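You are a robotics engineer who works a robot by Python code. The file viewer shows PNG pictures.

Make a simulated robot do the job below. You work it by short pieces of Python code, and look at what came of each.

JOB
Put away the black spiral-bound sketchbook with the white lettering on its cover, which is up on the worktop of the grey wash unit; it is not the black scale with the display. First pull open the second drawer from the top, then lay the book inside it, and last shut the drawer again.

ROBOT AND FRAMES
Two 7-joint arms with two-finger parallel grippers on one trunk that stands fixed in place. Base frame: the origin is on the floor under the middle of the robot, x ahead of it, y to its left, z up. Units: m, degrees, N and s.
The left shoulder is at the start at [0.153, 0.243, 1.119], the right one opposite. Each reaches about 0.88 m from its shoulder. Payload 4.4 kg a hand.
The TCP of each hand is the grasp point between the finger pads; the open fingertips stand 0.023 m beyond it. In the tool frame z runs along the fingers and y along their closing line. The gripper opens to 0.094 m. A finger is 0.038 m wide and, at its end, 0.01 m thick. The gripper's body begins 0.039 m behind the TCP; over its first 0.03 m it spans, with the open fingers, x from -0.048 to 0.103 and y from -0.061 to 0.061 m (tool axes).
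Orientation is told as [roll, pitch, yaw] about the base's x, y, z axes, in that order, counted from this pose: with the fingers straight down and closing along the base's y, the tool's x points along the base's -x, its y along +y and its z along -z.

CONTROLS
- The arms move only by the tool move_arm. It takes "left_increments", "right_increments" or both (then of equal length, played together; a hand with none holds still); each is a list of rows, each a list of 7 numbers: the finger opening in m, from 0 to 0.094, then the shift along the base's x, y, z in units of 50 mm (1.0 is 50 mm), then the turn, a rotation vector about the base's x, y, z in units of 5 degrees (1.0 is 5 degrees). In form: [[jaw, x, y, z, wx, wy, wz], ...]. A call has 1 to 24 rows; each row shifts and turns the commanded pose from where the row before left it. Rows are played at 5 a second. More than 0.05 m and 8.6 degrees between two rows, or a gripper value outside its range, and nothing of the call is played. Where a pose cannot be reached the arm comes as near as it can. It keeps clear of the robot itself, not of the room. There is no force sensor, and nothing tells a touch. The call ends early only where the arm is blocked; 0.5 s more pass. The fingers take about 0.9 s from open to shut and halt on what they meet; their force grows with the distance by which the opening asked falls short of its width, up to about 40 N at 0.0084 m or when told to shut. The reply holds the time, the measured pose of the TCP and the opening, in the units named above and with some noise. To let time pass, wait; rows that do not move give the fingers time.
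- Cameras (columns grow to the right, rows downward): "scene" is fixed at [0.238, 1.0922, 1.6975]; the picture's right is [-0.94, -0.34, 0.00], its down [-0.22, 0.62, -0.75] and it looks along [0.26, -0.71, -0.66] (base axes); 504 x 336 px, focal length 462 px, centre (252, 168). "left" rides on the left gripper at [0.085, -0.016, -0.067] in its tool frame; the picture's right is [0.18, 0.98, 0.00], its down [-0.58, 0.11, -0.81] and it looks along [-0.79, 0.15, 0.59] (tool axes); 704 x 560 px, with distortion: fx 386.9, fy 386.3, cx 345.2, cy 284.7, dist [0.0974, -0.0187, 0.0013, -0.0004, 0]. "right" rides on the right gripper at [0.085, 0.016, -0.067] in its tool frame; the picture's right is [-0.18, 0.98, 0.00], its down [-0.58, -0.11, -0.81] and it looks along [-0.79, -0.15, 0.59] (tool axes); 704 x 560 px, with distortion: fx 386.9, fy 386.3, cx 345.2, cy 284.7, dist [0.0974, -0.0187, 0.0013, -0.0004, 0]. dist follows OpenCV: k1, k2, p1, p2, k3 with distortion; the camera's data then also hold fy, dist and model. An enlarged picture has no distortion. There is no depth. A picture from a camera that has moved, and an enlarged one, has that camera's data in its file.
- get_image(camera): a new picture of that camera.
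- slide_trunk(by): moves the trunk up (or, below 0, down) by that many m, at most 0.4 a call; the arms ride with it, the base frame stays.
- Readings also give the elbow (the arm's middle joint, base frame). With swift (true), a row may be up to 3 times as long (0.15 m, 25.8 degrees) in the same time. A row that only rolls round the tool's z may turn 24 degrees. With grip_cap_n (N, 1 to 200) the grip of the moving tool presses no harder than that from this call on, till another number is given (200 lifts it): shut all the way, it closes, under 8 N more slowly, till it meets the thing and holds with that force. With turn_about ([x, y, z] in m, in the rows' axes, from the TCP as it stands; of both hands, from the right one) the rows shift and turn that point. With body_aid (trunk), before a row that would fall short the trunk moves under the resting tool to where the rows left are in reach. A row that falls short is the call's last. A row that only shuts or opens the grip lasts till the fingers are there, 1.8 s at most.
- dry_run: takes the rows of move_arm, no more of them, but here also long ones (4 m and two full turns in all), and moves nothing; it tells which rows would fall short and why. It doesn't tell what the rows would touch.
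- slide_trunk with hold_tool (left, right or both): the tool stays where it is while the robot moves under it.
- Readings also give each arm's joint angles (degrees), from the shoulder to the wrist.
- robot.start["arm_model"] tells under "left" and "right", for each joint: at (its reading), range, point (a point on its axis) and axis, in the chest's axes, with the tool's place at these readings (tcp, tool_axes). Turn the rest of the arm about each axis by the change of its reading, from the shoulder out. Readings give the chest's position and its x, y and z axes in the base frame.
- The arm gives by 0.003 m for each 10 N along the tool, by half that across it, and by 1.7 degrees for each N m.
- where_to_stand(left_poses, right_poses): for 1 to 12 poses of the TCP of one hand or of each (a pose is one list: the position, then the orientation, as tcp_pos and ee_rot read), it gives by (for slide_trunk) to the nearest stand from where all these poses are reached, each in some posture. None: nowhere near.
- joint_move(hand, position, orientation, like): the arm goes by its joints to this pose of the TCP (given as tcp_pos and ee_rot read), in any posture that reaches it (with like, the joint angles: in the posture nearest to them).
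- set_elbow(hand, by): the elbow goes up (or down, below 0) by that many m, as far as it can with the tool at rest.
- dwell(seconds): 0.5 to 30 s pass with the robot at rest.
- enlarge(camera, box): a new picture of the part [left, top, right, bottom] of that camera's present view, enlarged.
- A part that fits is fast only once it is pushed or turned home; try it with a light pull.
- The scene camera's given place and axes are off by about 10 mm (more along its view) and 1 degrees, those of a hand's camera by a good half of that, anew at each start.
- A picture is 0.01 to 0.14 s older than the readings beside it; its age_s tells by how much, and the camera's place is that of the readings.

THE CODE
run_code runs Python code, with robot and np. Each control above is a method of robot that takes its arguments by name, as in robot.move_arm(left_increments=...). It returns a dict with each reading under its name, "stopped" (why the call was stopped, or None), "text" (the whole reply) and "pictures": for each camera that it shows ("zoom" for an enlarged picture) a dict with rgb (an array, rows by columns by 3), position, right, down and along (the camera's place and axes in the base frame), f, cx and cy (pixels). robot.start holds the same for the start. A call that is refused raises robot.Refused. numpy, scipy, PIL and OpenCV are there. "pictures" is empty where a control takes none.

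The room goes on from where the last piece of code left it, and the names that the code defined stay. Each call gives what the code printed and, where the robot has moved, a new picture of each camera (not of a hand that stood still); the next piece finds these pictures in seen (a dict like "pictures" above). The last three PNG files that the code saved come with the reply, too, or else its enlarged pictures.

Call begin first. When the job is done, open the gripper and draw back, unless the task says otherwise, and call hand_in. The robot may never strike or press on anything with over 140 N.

Request:
begin()

```text
The code runs in /workdir/runs/start0.
time_s: 0.0
left_tcp_pos: [0.3488, 0.5011, 1.1602]
left_ee_rot: [0.1, 0.0, -0.1]
left_width: 0.094
left_joint angles: [-41.4, 78.8, 99.8, 126.5, 116.1, -115.2, 25.1]
left_elbow: [0.0584, 0.6037, 1.167]
right_tcp_pos: [0.5888, -0.0001, 1.1594]
right_ee_rot: [-0.1, 0.0, 0.1]
right_width: 0.0942
right_joint angles: [115.3, 41.1, -48.1, 102.8, -79.0, 115.2, -89.6]
right_elbow: [0.5588, -0.3102, 1.1706]
trunk travel left (down, up): [-0.125, 0.263]
chest position: [0.1453, -0.001, 1.1163]
chest axes: [[0.8958, 0.0, -0.4445], [0.0, 1.0, 0.0], [0.4445, 0.0, 0.8958]]
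at 0 s; pictures: scene, right, left
```

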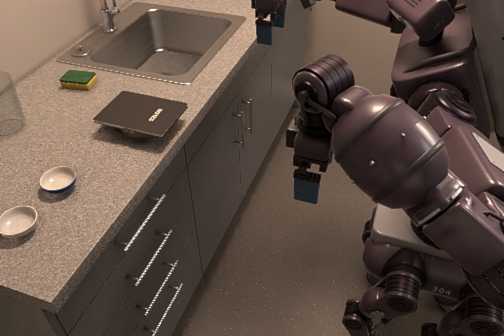

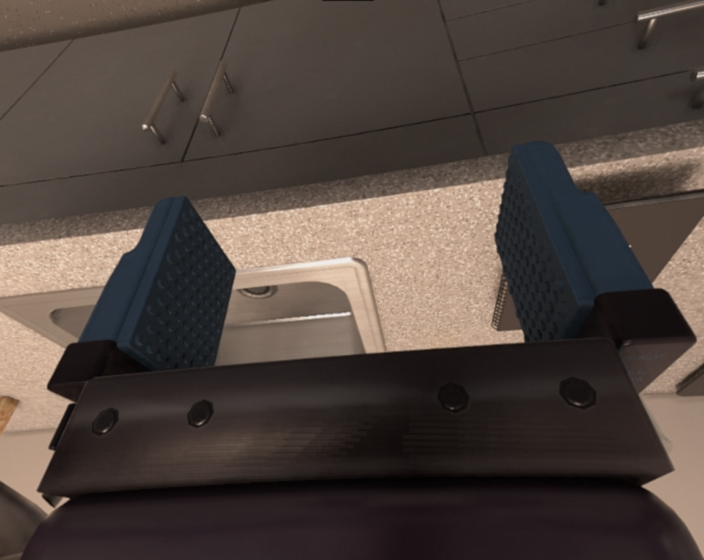

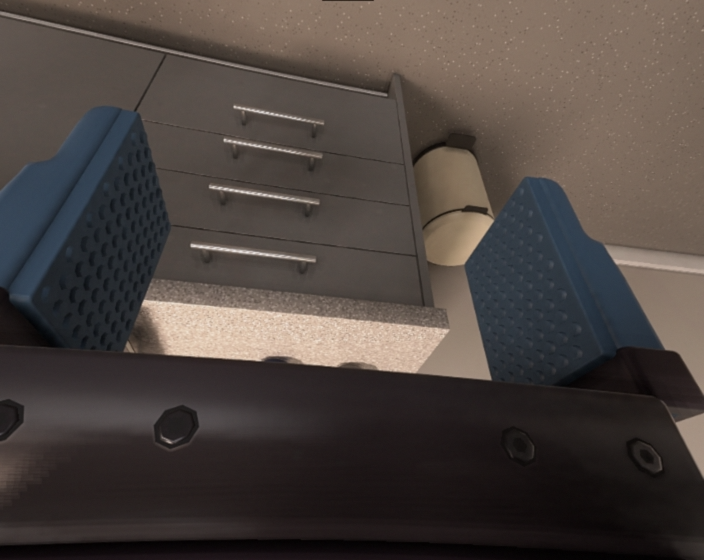

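```python
print(robot.start.keys())
print(robot.start['arm_model'])
for k,v in robot.start['pictures'].items():
    print(k,{a:b for a,b in v.items() if a!='rgb'})
z=robot.enlarge(camera='scene',box=[80,70,206,154])
z2=robot.enlarge(camera='scene',box=[30,150,282,336])
z3=robot.enlarge(camera='scene',box=[0,0,252,168])
print(z['text'])
```

```text
dict_keys(['stopped', 'text', 'time_s', 'left_tcp_pos', 'left_ee_rot', 'left_width', 'left_joint angles', 'left_elbow', 'right_tcp_pos', 'right_ee_rot', 'right_width', 'right_joint angles', 'right_elbow', 'trunk travel left (down, up)', 'chest position', 'chest axes', 'pictures', 'arm_model'])
{'left': {'at': [-41.36, 78.82, 99.75, 126.48, 116.1, -115.17, 25.11], 'range': [[-66.0, 170.0], [-23.0, 147.0], [-147.0, 147.0], [2.0, 144.0], [-164.0, 164.0], [-115.0, 115.0], [-172.0, 172.0]], 'point': [[0.02, 0.1708, 0.0], [0.0056, 0.2432, 0.0052], [-0.0297, 0.3494, -0.0039], [-0.0979, 0.6044, 0.0025], [-0.0372, 0.5902, 0.0992], [0.0909, 0.5, 0.2743], [0.1154, 0.5, 0.225]], 'axis': [[0.0, -0.9553, -0.2955], [0.7506, 0.1953, -0.6313], [0.314, -0.946, 0.0807], [0.8383, 0.2363, -0.4914], [-0.5451, 0.384, -0.7452], [-0.3801, -0.9055, -0.1885], [-0.4445, 0.0, 0.8958]], 'slides': [False, False, False, False, False, False, False], 'tcp': [0.1629, 0.5, 0.1292], 'tool_axes': [[-0.8958, -0.0001, -0.4445], [-0.0001, 1.0, -0.0001], [0.4445, 0.0, -0.8958]]}, 'right': {'at': [115.34, 41.15, -48.09, 102.77, -78.96, 115.16, -89.55], 'range': [[-66.0, 170.0], [-23.0, 147.0], [-147.0, 147.0], [2.0, 144.0], [-164.0, 164.0], [-115.0, 115.0], [-172.0, 172.0]], 'point': [[0.02, -0.1708, 0.0], [0.0397, -0.2356, 0.0298], [0.1325, -0.2661, 0.0853], [0.3486, -0.3101, 0.2305], [0.3524, -0.2123, 0.291], [0.3065, 0.0004, 0.3798], [0.331, 0.0004, 0.3306]], 'axis':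 [[0.0, -0.9553, 0.2955], [0.4281, -0.2671, -0.8634], [0.8259, -0.2723, 0.4937], [-0.5637, -0.4188, 0.712], [-0.1952, 0.9051, 0.3778], [-0.8957, -0.0075, -0.4446], [0.4446, 0.0001, -0.8957]], 'slides': [False, False, False, False, False, False, False], 'tcp': [0.3786, 0.0004, 0.2347], 'tool_axes': [[-0.8957, 0.0002, -0.4446], [0.0002, 1.0, 0.0002], [0.4446, 0.0001, -0.8957]]}}
scene {'position': array([0.238 , 1.0922, 1.6975]), 'right': array([-0.9396, -0.3423,  0.    ]), 'down': array([-0.2247,  0.6166, -0.7545]), 'along': array([ 0.2583, -0.7089, -0.6563]), 'f': 461.6, 'cx': 252.0, 'cy': 168.0, 'age_s': 0.07}
right {'position': array([0.5041, 0.0167, 1.2265]), 'right': array([0.1848, 0.9828, 0.0011]), 'down': array([ 0.5814, -0.1102,  0.8061]), 'along': array([ 0.7923, -0.1483, -0.5918]), 'f': 386.9, 'cx': 345.2, 'cy': 284.7, 'fy': 386.3, 'dist': array([ 0.0974, -0.0187,  0.0013, -0.0004,  0.    ]), 'model': 'radial', 'age_s': 0.034}
left {'position': array([0.2648, 0.4832, 1.2279]), 'right': array([-0.1853,  0.9827,  0.0019]), 'down': array([0.5821, 0.1082, 0.8059]), 'along': array([ 0.7917,  0.1504, -0.592 ]), 'f': 386.9, 'cx': 345.2, 'cy': 284.7, 'fy': 386.3, 'dist': array([ 0.0974, -0.0187,  0.0013, -0.0004,  0.    ]), 'model': 'radial', 'age_s': 0.041}
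4.00 times; it has an f, cx and cy of its own
at 0 s; pictures: 002_zoom.png, 003_zoom.png, 004_zoom.png
```

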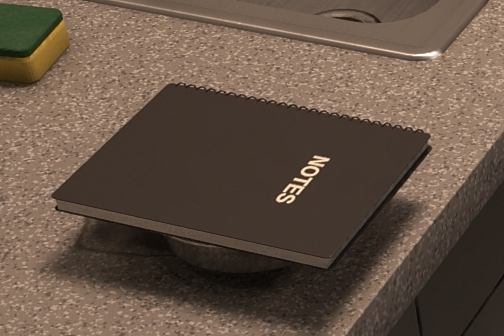

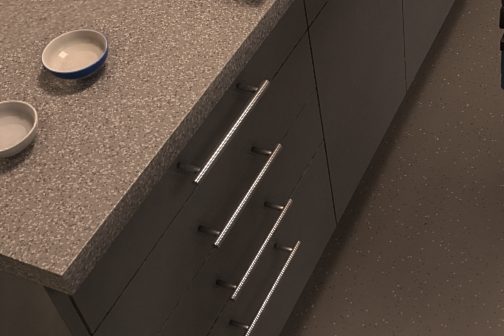

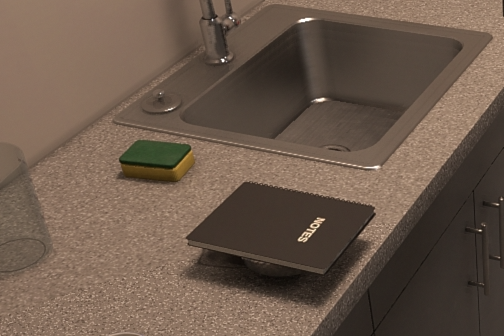

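```python
import cv2
from PIL import Image
from scipy.spatial.transform import Rotation as Rot
np.set_printoptions(precision=4,suppress=True)
def ray(c,u,v):
    if 'dist' in c and c['dist'] is not None:
        K=np.array([[c['f'],0,c['cx']],[0,c.get('fy',c['f']),c['cy']],[0,0,1]])
        x,y=cv2.undistortPoints(np.array([[[u,v]]],float),K,np.array(c['dist'],float))[0,0]
    else:
        x=(u-c['cx'])/c['f'];y=(v-c['cy'])/c.get('fy',c['f'])
    d=np.array(c['along'])+x*np.array(c['right'])+y*np.array(c['down'])
    return np.array(c['position']),d/np.linalg.norm(d)
def tri(*obs):
    A=np.zeros((3,3));b=np.zeros(3);rs=[]
    for c,u,v in obs:
        o,d=ray(c,u,v);M=np.eye(3)-np.outer(d,d);A+=M;b+=M@o;rs.append((o,M))
    p=np.linalg.solve(A,b)
    return p,[round(float(np.linalg.norm(M@(p-o))),4) for o,M in rs]
def onplane(c,u,v,val,ax=2):
    o,d=ray(c,u,v);return o+d*(val-o[ax])/d[ax]
def proj(c,p):
    q=np.array(p)-c['position'];q=np.array([q@c['right'],q@c['down'],q@c['along']])
    K=np.array([[c['f'],0,c['cx']],[0,c.get('fy',c['f']),c['cy']],[0,0,1]])
    d=np.array(c['dist'],float) if 'dist' in c else np.zeros(5)
    return cv2.projectPoints(q[None],np.zeros(3),np.zeros(3),K,d)[0][0,0]
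S0=robot.start['pictures']
Z1=z['pictures']['zoom'];Z2=z2['pictures']['zoom'];Z3=z3['pictures']['zoom']
print({k:v for k,v in Z2.items() if k!='rgb'})
L=S0['left']
for a,b in [((191,246),(267,82)),((316,261),(197,183)),((209,187),(280,145)),((320,201),(217,246)),((223,141),(291,200)),((322,156),(234,298))]:
    print(tri((L,*a),(Z2,*b)))
print('corner',tri((L,448,328),(Z2,62,277)))
print('corner low',tri((L,445,309),(Z2,73,293)))
zl=robot.enlarge(camera='left',box=[120,60,480,360])
zr=robot.enlarge(camera='right',box=[460,130,704,400])
```

```text
{'position': array([0.238 , 1.0922, 1.6975]), 'right': array([-0.9396, -0.3423,  0.    ]), 'down': array([-0.2247,  0.6166, -0.7545]), 'along': array([ 0.2583, -0.7089, -0.6563]), 'f': 833.8, 'cx': 425.4, 'cy': 32.5, 'age_s': 0.07}
(array([0.7709, 0.3275, 0.81  ]), [0.0035, 0.0035])
(array([0.7697, 0.5282, 0.8087]), [0.0012, 0.0012])
(array([0.765 , 0.33  , 0.6732]), [0.0026, 0.0026])
(array([0.7645, 0.5288, 0.6664]), [0.0022, 0.0022])
(array([0.7603, 0.3328, 0.5389]), [0.0006, 0.0006])
(array([0.7603, 0.5287, 0.5326]), [0.0006, 0.0006])
corner (array([0.7791, 0.7516, 0.9083]), [0.0001, 0.0001])
corner low (array([0.7765, 0.7503, 0.8745]), [0.0013, 0.0013])
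at 0 s; pictures: 005_zoom.png, 006_zoom.png
```

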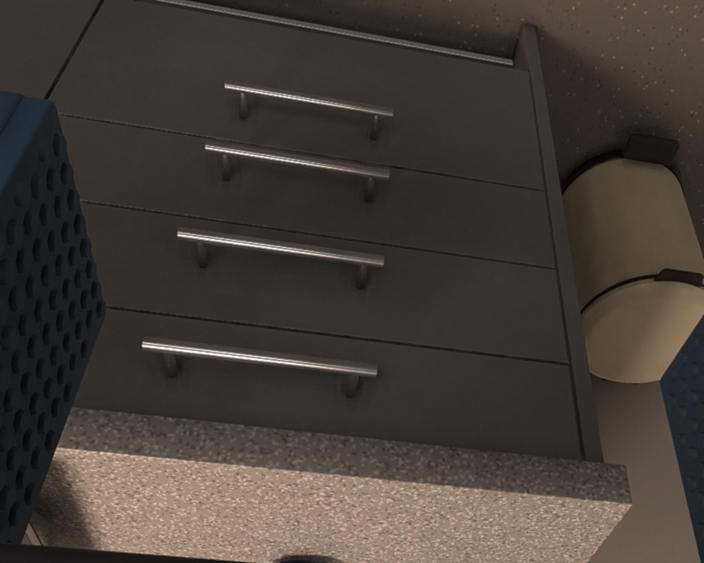

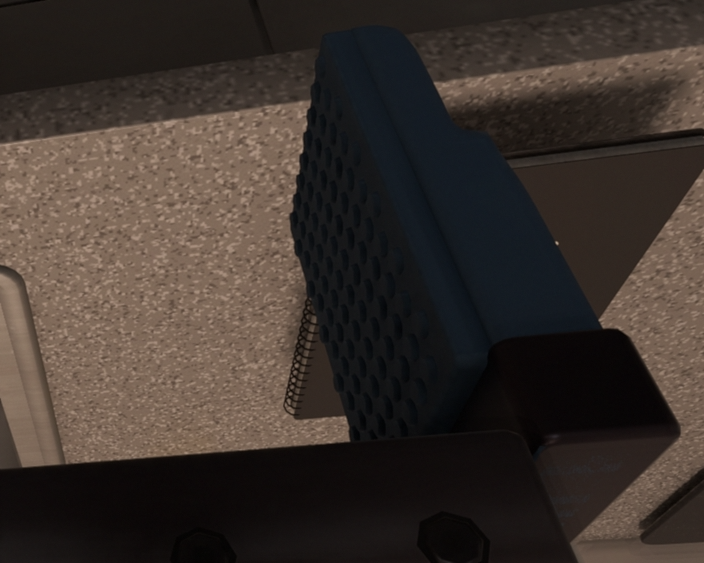

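```python
R0=np.diag([-1.,1,-1])
def e2R(e): return Rot.from_euler('xyz',e,degrees=True).as_matrix()@R0
def R2e(R): return Rot.from_matrix(R@R0.T).as_euler('xyz',degrees=True)
def Rzy(zv,yv):
    zv=np.array(zv,float);zv/=np.linalg.norm(zv);yv=np.array(yv,float);yv-=zv*(yv@zv);yv/=np.linalg.norm(yv)
    return np.column_stack([np.cross(yv,zv),yv,zv])
ST={k:v for k,v in robot.start.items() if k not in('pictures','arm_model','text')}
JAW={'left':0.094,'right':0.094}
def upd(r):
    for k,v in r.items():
        if k not in('pictures','text'): ST[k]=v
    return r
def pose(h): return np.array(ST[h+'_tcp_pos'],float),e2R(ST[h+'_ee_rot'])
def mkrows(p0,Ra,p1,Rb,jaw,step=0.03,ang=6):
    dp=np.array(p1)-p0;rv=Rot.from_matrix(Rb@Ra.T).as_rotvec(degrees=True)
    n=int(max(1,np.ceil(np.linalg.norm(dp)/step),np.ceil(np.linalg.norm(rv)/ang)))
    return [[float(jaw)]+[float(a) for a in dp/n/0.05]+[float(a) for a in rv/n/5]]*n
def show(h):
    print(h,'pos',ST[h+'_tcp_pos'],'rot',ST[h+'_ee_rot'],'w',ST[h+'_width'],'q',ST[h+'_joint angles'],'elb',ST[h+'_elbow'],'t',ST['time_s'],'stop',ST['stopped'])
def go(h,p=None,R=None,jaw=None,step=0.03,ang=6,d=None,**kw):
    p0,Ra=pose(h)
    if p is None:p=p0
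    if d is not None:p=p0+np.array(d)
    if R is None:R=Ra
    if jaw is not None:JAW[h]=jaw
    rows=mkrows(p0,Ra,p,R,JAW[h],step,ang)
    for i in range(0,len(rows),24):
        r=upd(robot.move_arm(**{h+'_increments':rows[i:i+24]},**kw))
        if r['stopped']:print(r['text']);break
    show(h);return r
def dry(h,wps):
    p0,Ra=pose(h);rows=[]
    for p,R in wps:
        rows+=mkrows(p0,Ra,p,R,JAW[h],4,400);p0=np.array(p);Ra=R
    r=robot.dry_run(**{h+'_increments':rows});print(r['text']);return r
def pic(c): return robot.get_image(camera=c)['pictures'][c]
def zoom(c,box): return robot.enlarge(camera=c,box=box)['pictures']['zoom']
for uv in [(171,84),(431,132),(331,258),(52,196)]: print(onplane(Z1,*uv,0.96))
print(tri((S0['right'],499,329),(Z1,171,84)))
dry('right',[([0.69,0.14,1.28],R0)])
```

```text
[1.0151 0.0968 0.96  ]
[0.8021 0.0892 0.96  ]
[0.7974 0.2494 0.96  ]
[1.0134 0.252  0.96  ]
(array([0.9864, 0.13  , 0.9762]), [0.0084, 0.0084])
every row is in reach
at 0 s; pictures: scene
```

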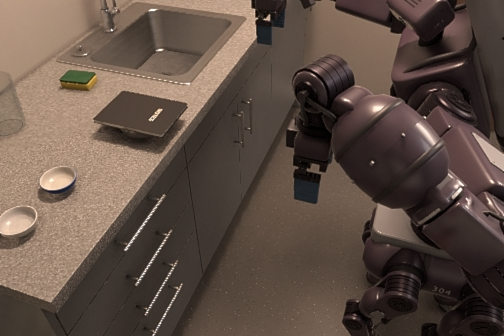

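```python
r=go('right',[0.69,0.12,1.27],R0)
print(r['text'])
```

```text
right pos [0.6909, 0.1213, 1.2692] rot [-0.1, 0.1, 0.1] w 0.0942 q [145.7, 23.8, -76.2, 49.8, -67.3, 108.0, -117.9] elb [0.5117, -0.1521, 1.3142] t 1.9 stop None
time_s: 1.9
left_tcp_pos: [0.3488, 0.5007, 1.1602]
left_ee_rot: [0.1, 0.0, -0.1]
left_width: 0.094
left_joint angles: [-41.2, 78.7, 100.4, 126.4, 116.4, -115.5, 25.2]
left_elbow: [0.0582, 0.6058, 1.1611]
right_tcp_pos: [0.6909, 0.1213, 1.2692]
right_ee_rot: [-0.1, 0.1, 0.1]
right_width: 0.0942
right_joint angles: [145.7, 23.8, -76.2, 49.8, -67.3, 108.0, -117.9]
right_elbow: [0.5117, -0.1521, 1.3142]
right joints allow a turn about the tool's z of: [310.0, -50.0]
trunk travel left (down, up): [-0.125, 0.263]
chest position: [0.1463, -0.0003, 1.1158]
chest axes: [[0.8928, 0.0001, -0.4505], [0.0, 1.0, 0.0004], [0.4505, -0.0004, 0.8928]]
at 2 s; pictures: scene, right
```

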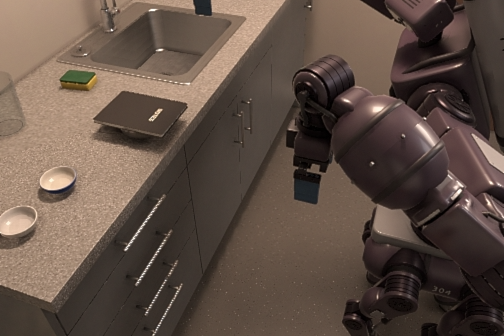

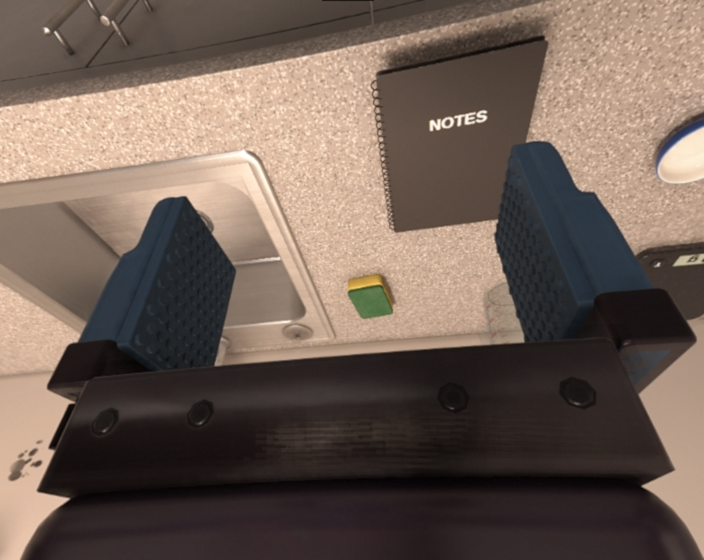

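```python
RA=seen['right']
ZA=zoom('right',[340,10,590,250])
ZS=zoom('scene',[90,80,195,150])
```

```text
at 2 s; pictures: 011_zoom.png, 012_zoom.png
```

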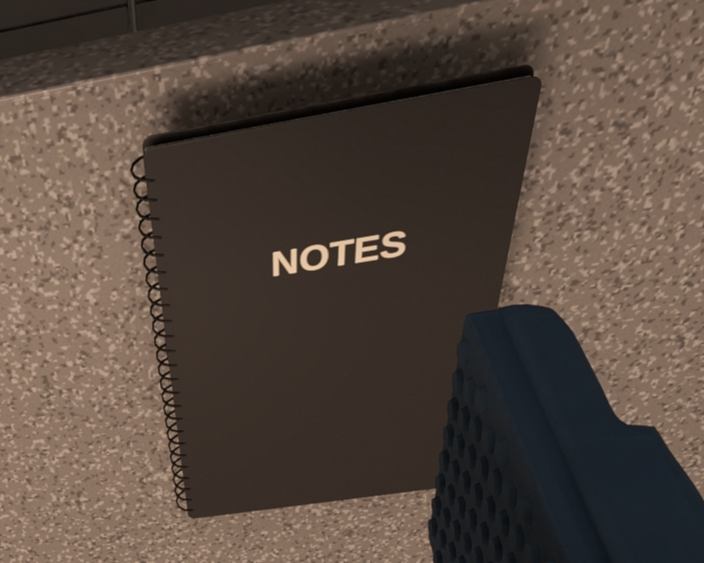

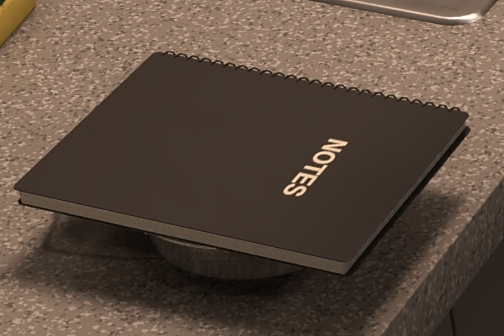

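```python
for a,b in [((144,148),(470,113)),((542,76),(350,264)),((189,518),(157,51)),((533,65),(347,276))]:
    print(tri((ZA,*a),(ZS,*b)))
print('N',tri((ZA,272,252),(ZS,347,141)))
for zz in (0.95,0.96,0.97):
    print(zz,[onplane(ZA,*a,zz) for a in [(144,148),(542,76),(189,518)]])
print(tri((RA,248,151),(S0['right'],360,258)), tri((RA,248,151),(Z3,378,167)))
print(tri((RA,396,231),(S0['right'],499,330)))
ZL=zl['pictures']['zoom']
print('h2',[onplane(ZL,*a,0.765,0) for a in [(178,233),(384,261)]])
print('gaps',[onplane(ZL,*a,0.797,0) for a in [(106,308),(568,364),(82,202),(555,268),(63,116),(543,190)]])
print(tri((ZL,568,364),(Z2,92,334)))
```

```text
(array([0.7772, 0.1316, 0.9893]), [0.0007, 0.0007])
(array([0.7823, 0.2721, 0.9785]), [0.0003, 0.0003])
(array([0.9844, 0.1315, 0.9834]), [0.005, 0.005])
(array([0.784 , 0.2722, 0.9691]), [0.0011, 0.0011])
N (array([0.8316, 0.1775, 0.985 ]), [0.0024, 0.0024])
0.95 [array([0.7957, 0.1309, 0.95  ]), array([0.7966, 0.283 , 0.95  ]), array([1.0121, 0.1311, 0.95  ])]
0.96 [array([0.7908, 0.1311, 0.96  ]), array([0.7917, 0.2792, 0.96  ]), array([1.0016, 0.1312, 0.96  ])]
0.97 [array([0.7859, 0.1312, 0.97  ]), array([0.7868, 0.2754, 0.97  ]), array([0.9911, 0.1313, 0.97  ])]
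(array([ 0.8711, -0.0346,  0.9152]), [0.002, 0.002]) (array([ 0.8509, -0.0214,  0.9524]), [0.0016, 0.0016])
(array([0.9943, 0.134 , 0.9645]), [0.0005, 0.0005])
h2 [array([0.765 , 0.3313, 0.6671]), array([0.765 , 0.5286, 0.6655])]
gaps [array([0.797 , 0.2803, 0.7446]), array([0.797 , 0.7219, 0.7424]), array([0.797 , 0.2227, 0.6054]), array([0.797 , 0.7228, 0.6015]), array([0.797 , 0.1663, 0.468 ]), array([0.797 , 0.7218, 0.4619])]
(array([0.8136, 0.7287, 0.7284]), [0.0009, 0.0009])
at 2 s; pictures: none, as the robot has not moved
```

```python
Ra=Rzy([1,0,0],[0,0,1]);Rb=Rzy([1,0,0],[0,0,-1])
for R in (Ra,Rb):
    print(R2e(R))
    dry('left',[([0.5,0.48,0.98],R),([0.62,0.43,0.667],R),([0.762,0.43,0.667],R),([0.42,0.43,0.667],R)])
    print(robot.where_to_stand(left_poses=[list(p)+list(R2e(R)) for p in ([0.762,0.43,0.667],[0.42,0.43,0.667],[0.81,0.205,0.954])])['text'])
```

```text
[ 90.   0. -90.]
left hand would fall short: row 1, 2, 3, 4 (row 1: joint 4 at its end (1 is at the shoulder); short by 0.151 m and 77.0 degrees; another posture of the arm reaches the last pose; with body_aid the robot looks for a place from which the rows are in reach)
by: -0.1
[-90.   0.  90.]
every row is in reach
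by: -0.1
at 2 s; pictures: scene
```

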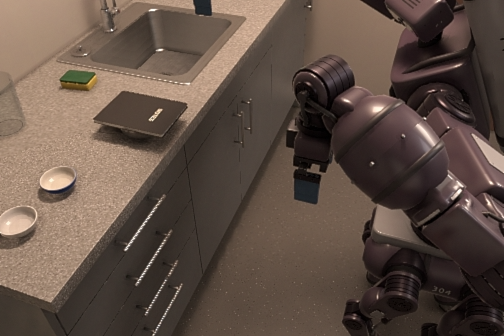

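```python
go('right',[0.56,-0.1,1.25],R0)
go('left',[0.5,0.48,0.98],Rb)
r=upd(robot.slide_trunk(by=-0.09));print(r['text'])
dry('left',[([0.64,0.43,0.667],Rb),([0.762,0.43,0.667],Rb),([0.42,0.43,0.667],Rb)])
```

```text
right pos [0.5605, -0.101, 1.2495] rot [-0.1, -0.1, 0.1] w 0.0942 q [141.1, 66.3, -73.3, 107.3, -56.1, 102.5, -102.8] elb [0.4582, -0.4203, 1.3191] t 4.3 stop None
left pos [0.4999, 0.4781, 0.9808] rot [-90.3, 0.2, 89.9] w 0.094 q [-3.2, 30.5, 40.3, 137.7, 50.9, -29.1, 89.0] elb [0.0304, 0.4532, 0.8272] t 9.0 stop None
time_s: 10.6
left_tcp_pos: [0.4989, 0.4788, 0.8918]
left_ee_rot: [-90.5, 0.0, 89.6]
left_width: 0.094
left_joint angles: [-0.6, 27.8, 50.9, 143.5, 61.7, -22.6, 84.0]
left_elbow: [0.0121, 0.4411, 0.7704]
right_tcp_pos: [0.558, -0.1019, 1.1621]
right_ee_rot: [0.1, -0.2, 0.0]
right_width: 0.0942
right_joint angles: [147.6, 64.0, -50.1, 115.6, -54.3, 115.4, -83.2]
right_elbow: [0.5671, -0.404, 1.1626]
trunk travel left (down, up): [-0.035, 0.353]
chest position: [0.2112, 0.0001, 1.0259]
chest axes: [[0.7151, 0.0, -0.6991], [0.0001, 1.0, 0.0001], [0.6991, -0.0001, 0.7151]]
every row is in reach
at 11 s; pictures: scene, right, left
```

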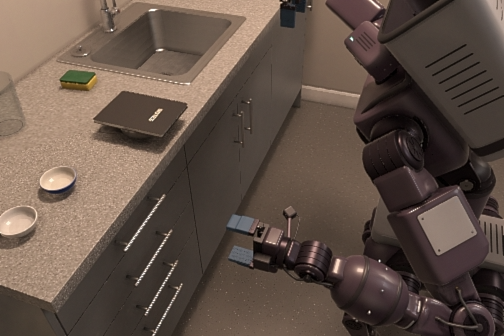

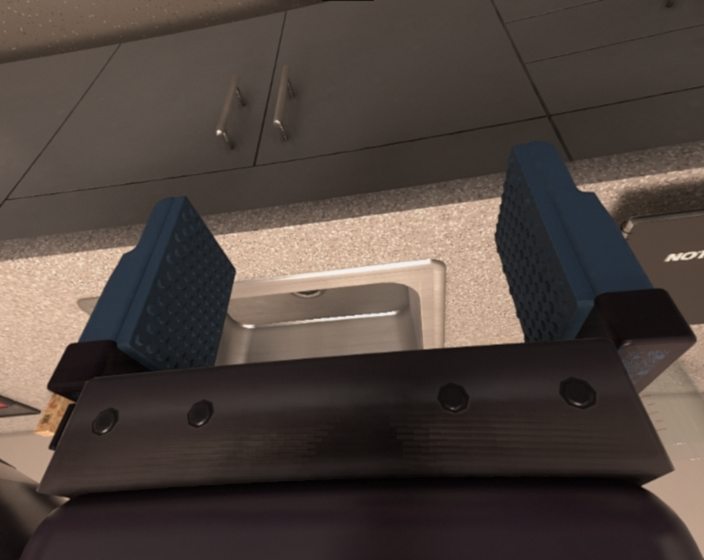

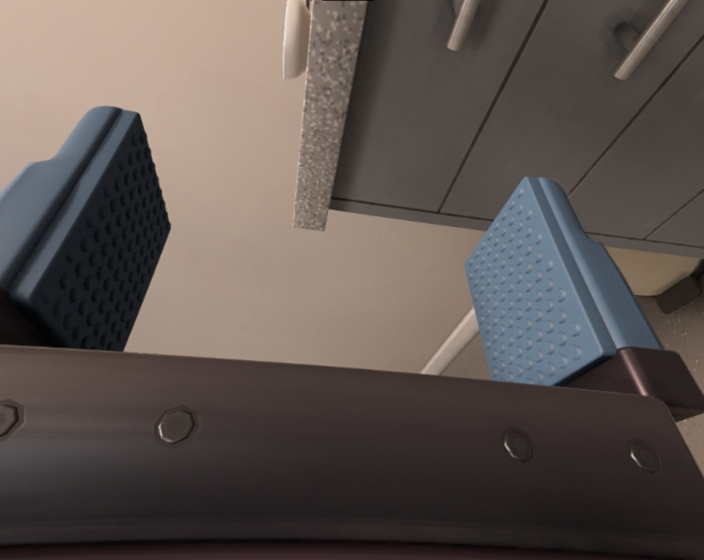

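```python
LA=seen['left']
go('left',[0.60,0.43,0.667],Rb)
LB=pic('left')
go('left',[0.68,0.43,0.667],Rb)
Image.fromarray(LB['rgb']).save('lb.png')
```

```text
left pos [0.6031, 0.4295, 0.6655] rot [-89.8, 0.3, 90.4] w 0.094 q [13.9, 26.4, 17.4, 114.9, 51.9, 1.3, 67.1] elb [0.0928, 0.4162, 0.7008] t 12.9 stop None
left pos [0.6772, 0.43, 0.6662] rot [-89.7, -0.3, 90.0] w 0.094 q [25.7, 26.7, 18.3, 107.3, 50.6, -4.3, 65.7] elb [0.172, 0.4051, 0.6754] t 13.9 stop None
at 14 s; pictures: scene, left, lb.png
```

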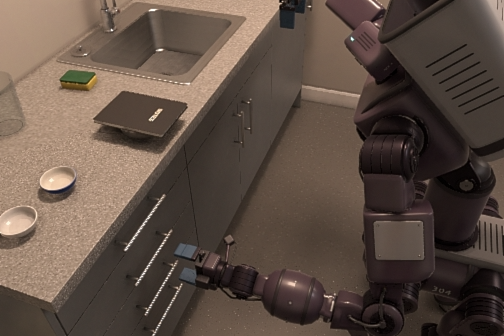

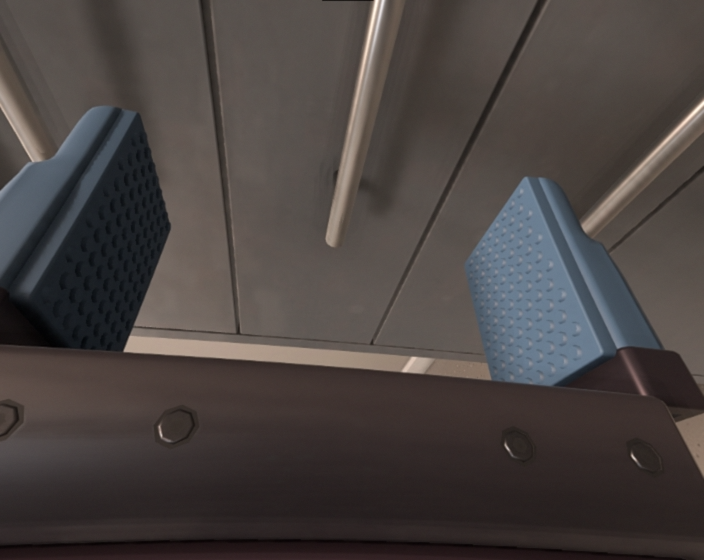

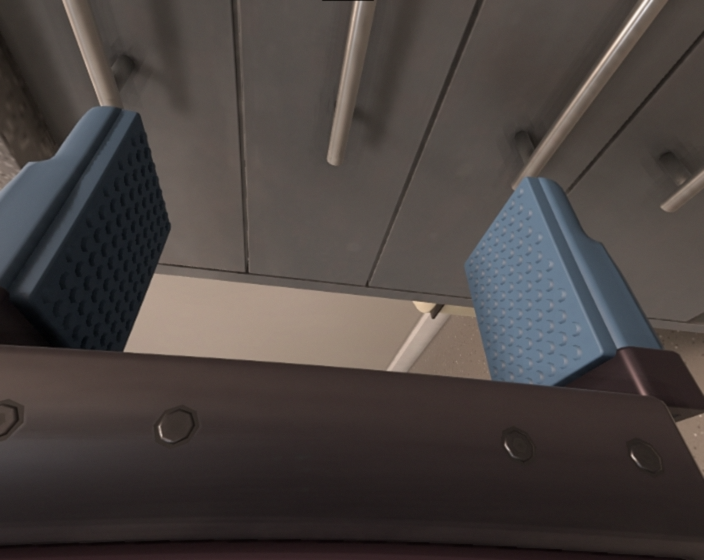

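```python
LC=seen['left']
print(tri((LC,333,243),(LB,333,162),(LA,621,75),(ZL,384,261)))
print(tri((LC,333,243),(LB,333,162)))
print(tri((LC,333,243),(LA,621,75)))
print('gap12',tri((LC,239,333),(LB,247,272),(LA,440,211),(ZL,568,364)))
print('gap23',tri((LC,372,344),(LB,367,286),(ZL,555,268)))
print('corner',tri((LA,294,228),(ZL,632,502)),tri((LA,325,231),(ZL,627,465)))
print(onplane(LC,388,2,0.768,0))
```

```text
(array([0.7767, 0.5241, 0.6547]), [0.0011, 0.0019, 0.0049, 0.0057])
(array([0.7707, 0.5179, 0.6567]), [0.0, 0.0])
(array([0.771 , 0.5176, 0.6571]), [0.0005, 0.0005])
gap12 (array([0.8175, 0.7261, 0.7251]), [0.0016, 0.002, 0.005, 0.0045])
gap23 (array([0.8192, 0.7312, 0.5782]), [0.0005, 0.0021, 0.0021])
corner (array([0.7803, 0.7533, 0.9089]), [0.0018, 0.0018]) (array([0.7847, 0.7566, 0.8687]), [0.0026, 0.0026])
[0.768  0.3938 0.6572]
at 14 s; pictures: none, as the robot has not moved
```

```python
go('left',[0.735,0.425,0.657],Rb,jaw=0.05,step=0.015)
LD=pic('left')
ZS2=zoom('scene',[120,200,246,300])
```

```text
left pos [0.7338, 0.4253, 0.6582] rot [-89.9, 0.2, 89.9] w 0.0504 q [33.9, 27.8, 16.3, 99.1, 50.4, -3.8, 65.1] elb [0.2245, 0.4031, 0.6646] t 15.0 stop None
at 15 s; pictures: scene, left, 029_zoom.png
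```

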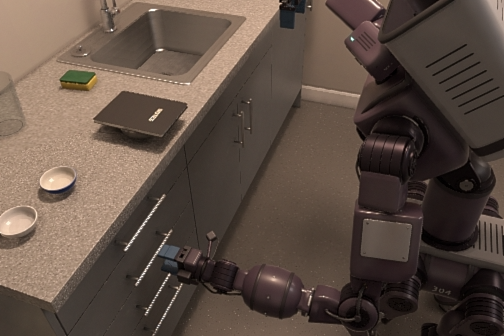

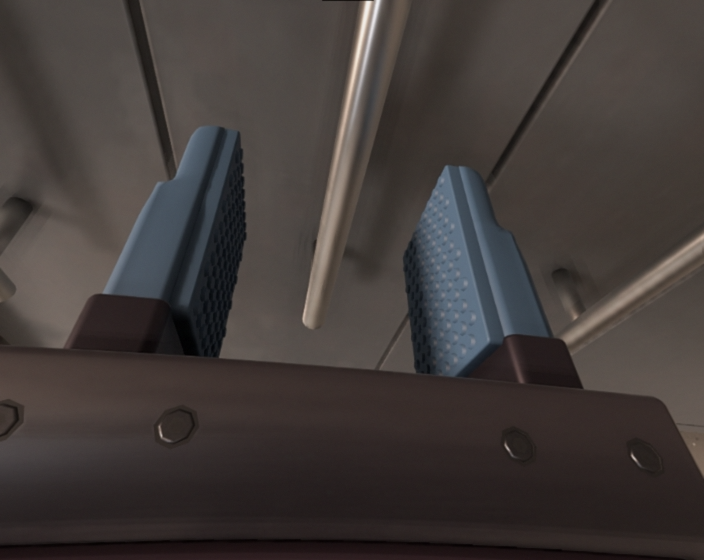

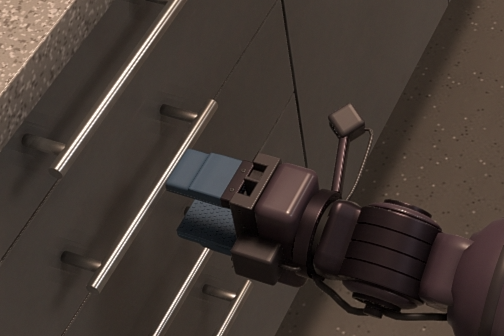

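```python
p,R=pose('left')
for t in [(0.019,-0.025,0.023),(-0.019,-0.025,0.023),(0.019,0.025,0.023),(-0.019,0.025,0.023)]:
    print(proj(LD,p+R@np.array(t)), proj(ZS2,p+R@np.array(t)))
from scipy.optimize import least_squares
def corr(c,x):
    M=np.column_stack([c['right'],c['down'],c['along']])
    M2=M@Rot.from_rotvec(np.radians(x[3:6])).as_matrix()
    c2=dict(c);c2['position']=np.array(c['position'])+M@x[:3];c2['right'],c2['down'],c2['along']=M2.T
    return c2
IDX={'s':0,'l':1,'r':2}
OBS={
'h2L':[('l',LC,333,243),('l',LB,333,162),('l',LA,621,75),('l',ZL,384,261),('l',LD,312,322),('s',ZS2,95,287),('s',Z2,217,246)],
'h2R':[('l',ZL,178,233),('s',ZS2,213,102)],
'h1L':[('l',ZL,377,372),('l',LA,454,46),('s',ZS2,58,171)],
'h1R':[('l',ZL,142,346),('s',Z2,267,82)],
'h3L':[('l',ZL,389,174),('s',Z2,234,298)],
'h3R':[('l',ZL,206,149),('s',Z2,291,200)],
'h4L':[('l',ZL,393,113),('l',LB,665,208)],
'g12':[('l',LC,239,333),('l',LB,247,272),('l',LA,440,211),('l',ZL,568,364)],
'g23':[('l',LC,372,344),('l',LB,367,286),('l',ZL,555,268)],
'ct':[('l',LA,294,228),('l',ZL,632,502),('s',Z2,62,277)],
'cb':[('l',LA,325,231),('l',ZL,627,465),('s',Z2,73,293)],
'b1':[('r',ZA,144,148),('s',ZS,470,113)],
'b2':[('r',ZA,542,76),('s',ZS,350,264)],
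'b3':[('r',ZA,189,518),('s',ZS,157,51),('r',S0['right'],499,330)],
'b2low':[('r',ZA,533,65),('s',ZS,347,276)],
'N':[('r',ZA,272,252),('s',ZS,347,141)],
}
def bundle(OBS,known=[]):
    names=list(OBS)
    P0=[tri(*[o[1:] for o in OBS[n]])[0] for n in names]
    def res(x):
        X=x[:18].reshape(3,6);out=[]
        out+=list(X[0]/[.007,.007,.012,.7,.7,.7])+list(X[1]/[.004,.004,.006,.45,.45,.45])+list(X[2]/[.004,.004,.006,.45,.45,.45])
        for i,n in enumerate(names):
            P=x[18+3*i:21+3*i]
            for k,c,u,v in OBS[n]:
                out+=list((proj(corr(c,X[IDX[k]]),P)-[u,v])/(c['f']*0.003+0.5))
        for k,c,u,v,P,s in known:
            out+=list((proj(corr(c,X[IDX[k]]),P)-[u,v])/s)
        return np.array(out)
    s=least_squares(res,np.r_[np.zeros(18),np.ravel(P0)],loss='soft_l1')
    X=s.x[:18].reshape(3,6);print(X,'cost',s.cost)
    P={n:s.x[18+3*i:21+3*i] for i,n in enumerate(names)}
    for n in names:print(n,P[n],[np.round(proj(corr(c,X[IDX[k]]),P[n])-[u,v],1).tolist() for k,c,u,v in OBS[n]])
    return X,P
X,P=bundle(OBS)
```

```text
[260.195  151.4917] [179.0097 164.8331]
[259.4419 246.7167] [156.4145 199.6042]
[439.2204 180.0287] [186.7839 202.2969]
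[399.2074 263.8061] [164.9258 236.9602]
[[-0.0014 -0.0002  0.0225 -0.304  -0.2587  0.0793]
 [-0.0003  0.0008  0.003  -0.0012 -0.4163  0.0661]
 [-0.0009  0.0009 -0.0019 -0.1153 -0.058   0.1784]] cost 5.094417893694773
h2L [0.7747 0.5231 0.6579] [[0.1, -1.3], [0.3, -0.2], [-0.3, 0.6], [-1.1, -0.0], [-0.1, 1.1], [-0.3, 0.9], [-0.8, -0.9]]
h2R [0.7756 0.3238 0.6581] [[-0.3, 0.4], [0.6, 1.5]]
h1L [0.7776 0.5236 0.8002] [[-0.7, -0.3], [-0.1, 0.1], [-0.8, 0.5]]
h1R [0.7796 0.3222 0.8003] [[0.0, -0.0], [-0.0, -0.1]]
h3L [0.7698 0.5237 0.521 ] [[0.1, -0.2], [-0.2, -0.3]]
h3R [0.7715 0.3271 0.5246] [[0.2, -0.3], [-0.3, -0.6]]
h4L [0.777  0.5246 0.3889] [[0.1, -0.1], [-0.0, -0.0]]
g12 [0.8142 0.722  0.7287] [[-0.0, -0.3], [0.2, 0.3], [-0.6, 0.1], [-0.6, -0.7]]
g23 [0.8142 0.7233 0.5847] [[-0.1, -0.2], [-0.0, 0.0], [0.2, -0.4]]
ct [0.776  0.7482 0.9118] [[0.9, -0.3], [2.4, 0.8], [1.0, -1.8]]
cb [0.7764 0.7474 0.8743] [[-0.0, 0.1], [-0.4, 0.5], [0.3, 0.8]]
b1 [0.7835 0.1306 0.9764] [[0.0, 0.1], [0.4, 0.2]]
b2 [0.787  0.275  0.9716] [[-0.2, -0.6], [-4.9, -2.3]]
b3 [0.9917 0.1308 0.971 ] [[1.0, -1.2], [1.4, 4.5], [-0.7, 1.7]]
b2low [0.7875 0.2748 0.9618] [[-0.0, -0.0], [-0.1, -0.1]]
N [0.8371 0.1778 0.9743] [[0.1, 0.3], [1.7, 1.0]]
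at 15 s; pictures: none, as the robot has not moved
```

```python
go('left',[0.775,0.424,0.658],Rb,jaw=0.05,step=0.01)
go('left',jaw=0.0)
r=upd(robot.dwell(seconds=0.5));show('left')
ZS3=zoom('scene',[120,200,246,300])
```

```text
left pos [0.7773, 0.4244, 0.6566] rot [-90.4, 0.1, 89.9] w 0.0504 q [39.9, 29.9, 14.4, 92.5, 50.7, -2.6, 64.9] elb [0.2686, 0.4066, 0.6658] t 16.4 stop None
left pos [0.7768, 0.4259, 0.652] rot [-90.0, 0.0, 89.9] w 0.0118 q [39.9, 29.7, 14.4, 92.4, 50.6, -2.7, 64.8] elb [0.268, 0.4058, 0.6645] t 17.6 stop None
left pos [0.7768, 0.4259, 0.652] rot [-90.1, -0.1, 89.6] w 0.0118 q [39.8, 30.2, 14.0, 92.3, 50.9, -2.3, 65.0] elb [0.2679, 0.4068, 0.6687] t 18.1 stop None
at 18 s; pictures: scene, left, 034_zoom.png
```

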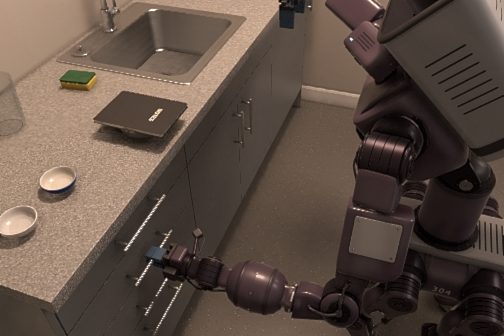

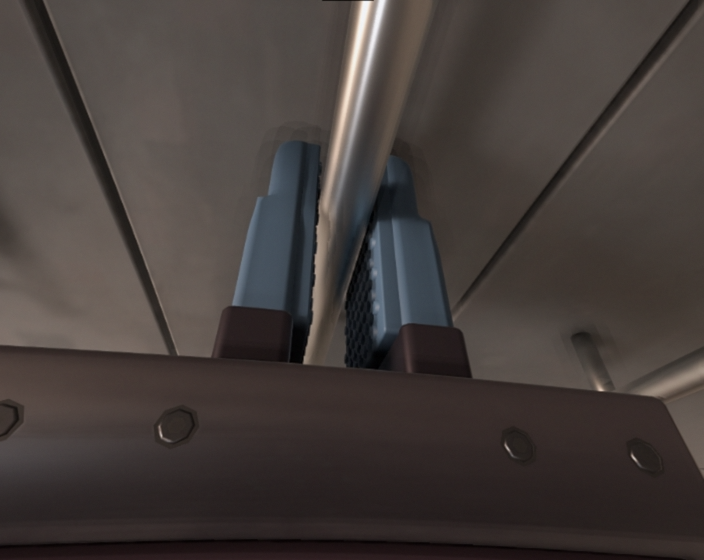

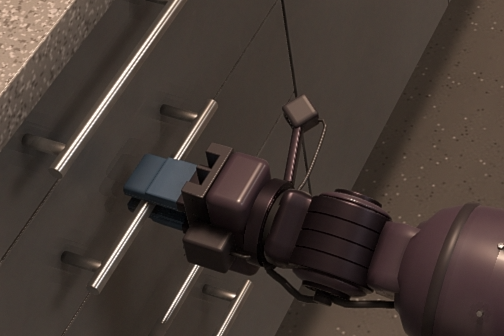

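```python
go('left',d=[0,0,-0.005])
go('left',d=[-0.06,0,0],step=0.008)
```

```text
left pos [0.7768, 0.4259, 0.6519] rot [-90.5, 0.1, 89.6] w 0.0118 q [39.7, 30.8, 13.2, 91.8, 51.3, -1.0, 65.3] elb [0.2674, 0.4126, 0.6705] t 18.8 stop None
left pos [0.7168, 0.4252, 0.6523] rot [-90.4, 0.1, 89.6] w 0.0118 q [31.3, 28.6, 15.2, 100.4, 51.3, -1.3, 65.1] elb [0.2103, 0.412, 0.6685] t 20.8 stop None
at 21 s; pictures: scene, left
```

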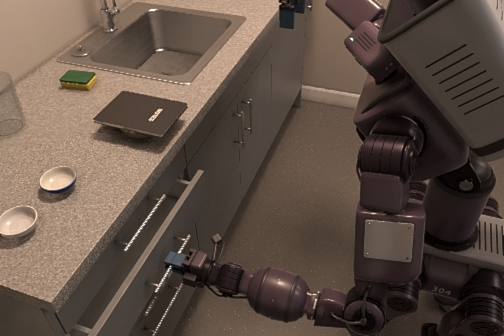

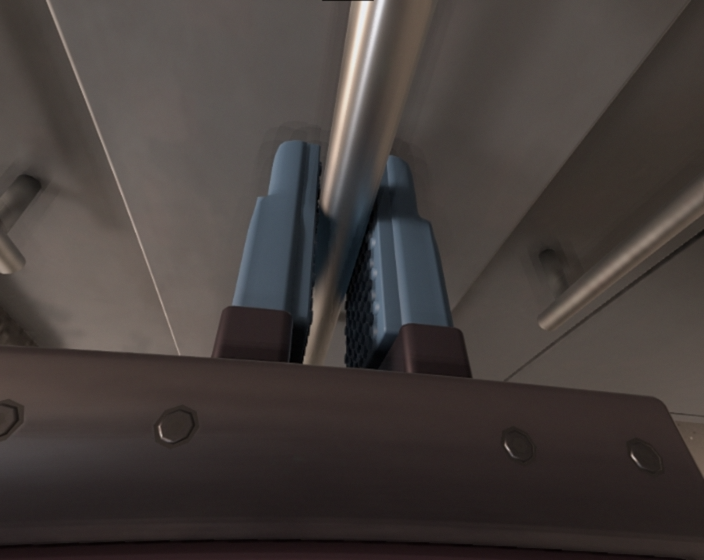

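```python
for i in range(5):
    p0,_=pose('left')
    r=go('left',d=[-0.04,0,0],step=0.008)
    p1,_=pose('left')
    if r['stopped'] or abs(p1[0]-p0[0]+0.04)>0.003: print('lag');break
```

```text
left pos [0.6771, 0.4248, 0.6526] rot [-90.4, 0.1, 89.7] w 0.0118 q [25.2, 27.8, 15.6, 105.5, 51.7, 0.0, 65.3] elb [0.1669, 0.4116, 0.6757] t 22.5 stop None
left pos [0.6369, 0.4252, 0.652] rot [-90.4, 0.1, 89.7] w 0.0118 q [19.2, 27.9, 15.2, 109.7, 52.2, 2.5, 65.9] elb [0.1313, 0.4187, 0.6886] t 24.1 stop None
left pos [0.5972, 0.4256, 0.6517] rot [-90.4, -0.1, 89.9] w 0.0118 q [12.9, 28.2, 14.4, 113.4, 52.5, 5.9, 66.6] elb [0.0917, 0.4216, 0.7089] t 25.7 stop None
left pos [0.5564, 0.4244, 0.6523] rot [-90.5, -0.1, 89.9] w 0.0118 q [6.5, 29.3, 13.1, 116.3, 52.4, 10.4, 67.9] elb [0.0591, 0.4314, 0.7329] t 27.3 stop None
left pos [0.5172, 0.4253, 0.6524] rot [-90.7, -0.1, 90.1] w 0.0118 q [0.3, 30.7, 11.4, 118.5, 51.7, 15.8, 69.7] elb [0.0273, 0.4433, 0.7615] t 28.9 stop None
at 29 s; pictures: scene, left
```

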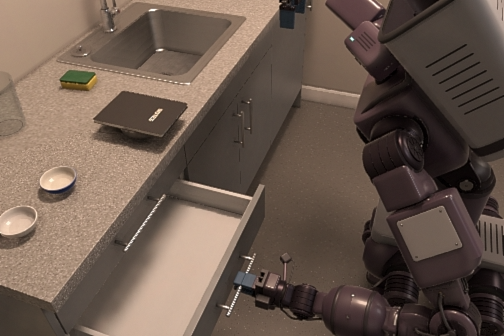

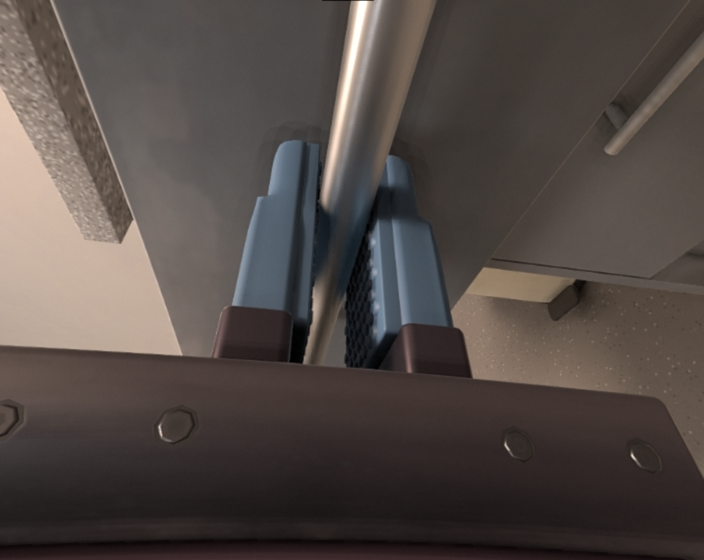

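```python
pS,_=pose('left')
for i in range(6):
    r=go('left',d=[-0.015,0,0],step=0.005)
    p1,_=pose('left')
    if r['stopped'] or abs(p1[0]-pS[0]+0.015*(i+1))>0.003: print('lag');break
```

```text
left pos [0.5027, 0.4248, 0.6523] rot [-90.5, 0.1, 90.0] w 0.0118 q [-1.9, 30.1, 11.3, 119.0, 48.4, 16.8, 72.7] elb [0.0124, 0.4362, 0.7708] t 30.1 stop None
left pos [0.485, 0.4243, 0.6514] rot [-90.5, 0.1, 90.1] w 0.0118 q [-4.4, 30.4, 10.7, 119.8, 47.9, 19.0, 73.3] elb [0.0018, 0.4395, 0.7829] t 31.3 stop None
left pos [0.4702, 0.425, 0.652] rot [-90.6, 0.1, 90.1] w 0.0118 q [-6.6, 30.8, 10.0, 120.2, 47.4, 21.2, 74.0] elb [-0.0081, 0.4451, 0.7932] t 32.5 stop None
left pos [0.4566, 0.4253, 0.6527] rot [-90.5, 0.1, 90.1] w 0.0116 q [-8.8, 31.1, 9.4, 120.6, 46.8, 23.1, 74.6] elb [-0.013, 0.4441, 0.8043] t 33.8 stop None
left pos [0.4413, 0.4243, 0.6524] rot [-90.5, 0.1, 90.1] w 0.0116 q [-11.1, 31.5, 8.7, 120.9, 46.2, 25.4, 75.3] elb [-0.0233, 0.442, 0.8147] t 35.0 stop None
left pos [0.4265, 0.4242, 0.6522] rot [-90.6, 0.1, 90.0] w 0.0116 q [-13.3, 31.9, 8.0, 121.1, 45.3, 27.9, 76.2] elb [-0.0372, 0.4453, 0.83] t 36.1 stop None
at 36 s; pictures: scene, left
```

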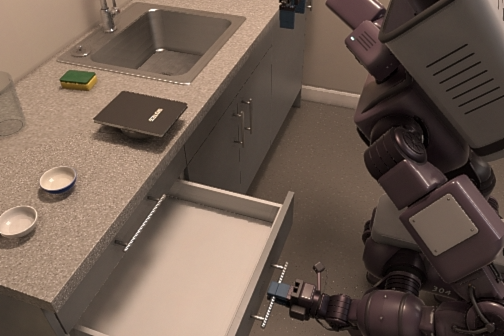

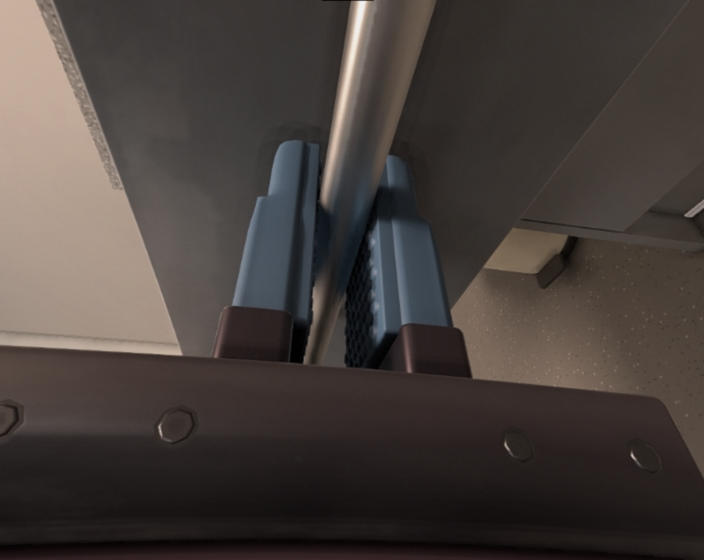

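```python
go('left',jaw=0.05)
go('left',d=[-0.055,0,0],step=0.012)
r=upd(robot.slide_trunk(by=0.17));print(r['text'])
```

```text
left pos [0.4235, 0.4247, 0.6531] rot [-90.2, 0.3, 90.0] w 0.0497 q [-13.6, 31.9, 8.0, 121.4, 45.6, 27.5, 76.1] elb [-0.0358, 0.4455, 0.8296] t 37.1 stop None
left pos [0.3682, 0.424, 0.6499] rot [-90.2, 0.2, 90.1] w 0.0497 q [-20.8, 33.0, 5.2, 120.9, 42.4, 36.2, 78.8] elb [-0.0576, 0.4467, 0.8728] t 38.6 stop None
time_s: 41.2
left_tcp_pos: [0.3685, 0.4242, 0.821]
left_ee_rot: [-90.2, -0.1, 90.2]
left_width: 0.0497
left_joint angles: [-30.0, 34.1, -0.3, 116.7, 50.2, 19.5, 71.0]
left_elbow: [-0.1117, 0.4452, 0.9542]
right_tcp_pos: [0.5616, -0.1012, 1.328]
right_ee_rot: [0.1, 0.1, 0.0]
right_width: 0.0942
right_joint angles: [110.4, 53.4, -52.4, 95.9, -69.0, 115.1, -105.3]
right_elbow: [0.4488, -0.3923, 1.3322]
trunk travel left (down, up): [-0.205, 0.183]
chest position: [0.0857, -0.0008, 1.1958]
chest axes: [[0.9784, 0.0001, -0.2068], [0.0, 1.0, 0.0001], [0.2068, -0.0001, 0.9784]]
at 41 s; pictures: scene, right, left
```

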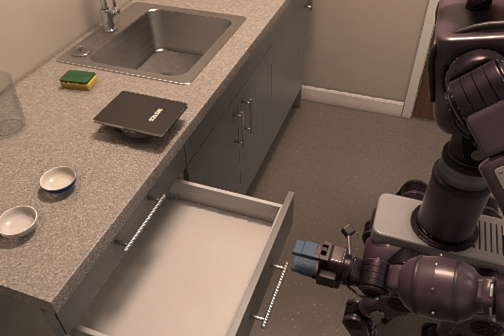

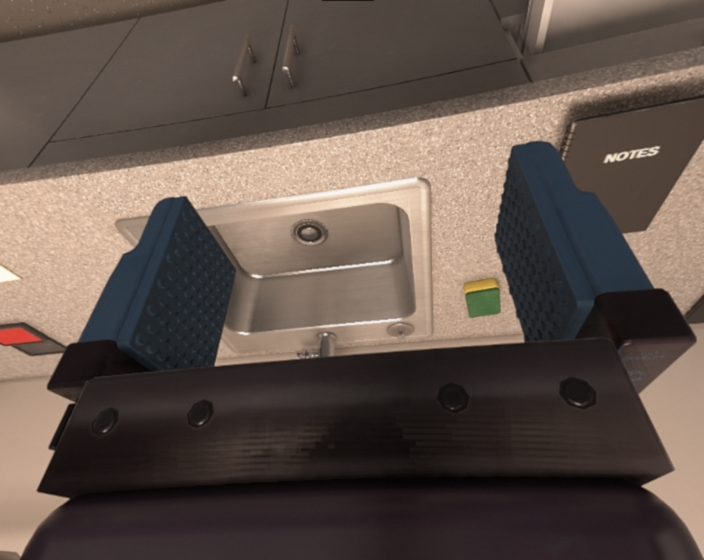

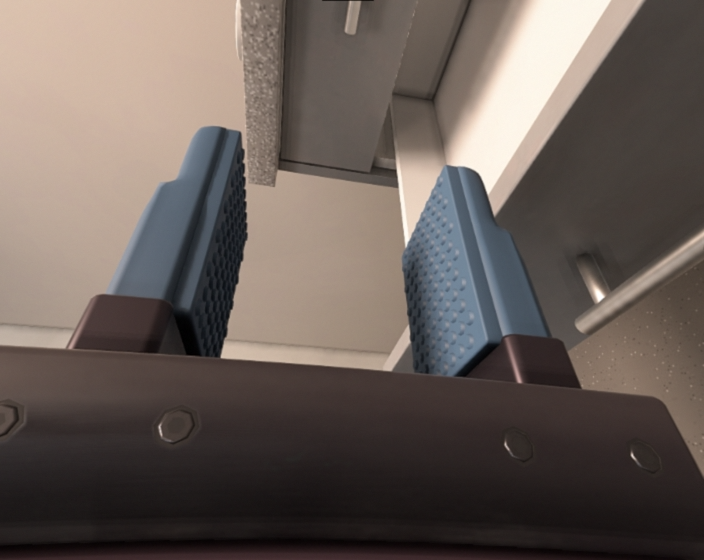

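```python
LE=seen['left'];RB=seen['right']
Rlook=e2R([0,0,80])
dry('right',[([0.58,-0.03,1.2],Rlook)])
dry('left',[([0.48,0.42,0.93],Rb),([0.68,0.19,0.965],Rb),([0.815,0.205,0.96],Rb),([0.815,0.205,1.0],Rb)])
```

```text
right hand would fall short: row 1 (row 1: joint 6, 7 at its end (1 is at the shoulder); short by 0.013 m and 8.0 degrees; another posture of the arm reaches the last pose; with body_aid the robot looks for a place from which the rows are in reach)
every row is in reach
at 41 s; pictures: scene
```

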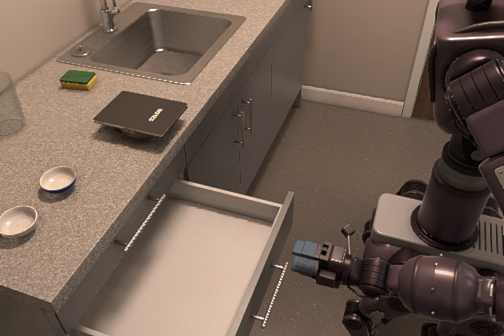

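```python
Rlook=e2R([0,0,60])
r=dry('right',[([0.54,-0.02,1.17],Rlook)])
if 'every row' in r['text']:
    go('right',[0.54,-0.02,1.17],Rlook)
```

```text
every row is in reach
right pos [0.5389, -0.0174, 1.173] rot [0.3, -0.2, 59.9] w 0.0942 q [105.9, 46.7, -67.3, 106.8, -76.0, 95.4, -155.4] elb [0.4735, -0.3596, 1.2924] t 43.8 stop None
at 44 s; pictures: scene, right
```

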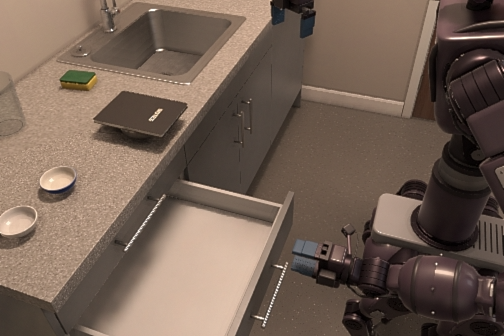

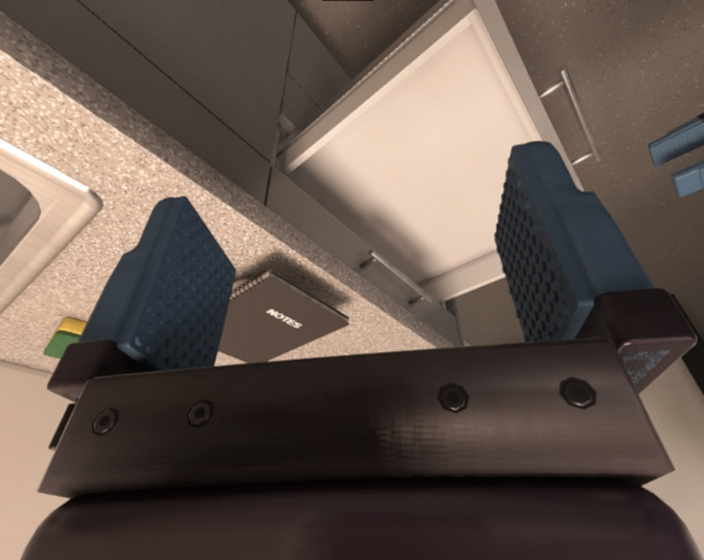

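```python
RC=seen['right']
ZD=zoom('right',[250,0,620,320])
ZDs=zoom('scene',[150,165,310,272])
ZDl=zoom('left',[340,40,500,180])
```

```text
at 44 s; pictures: 062_zoom.png, 063_zoom.png, 064_zoom.png
```

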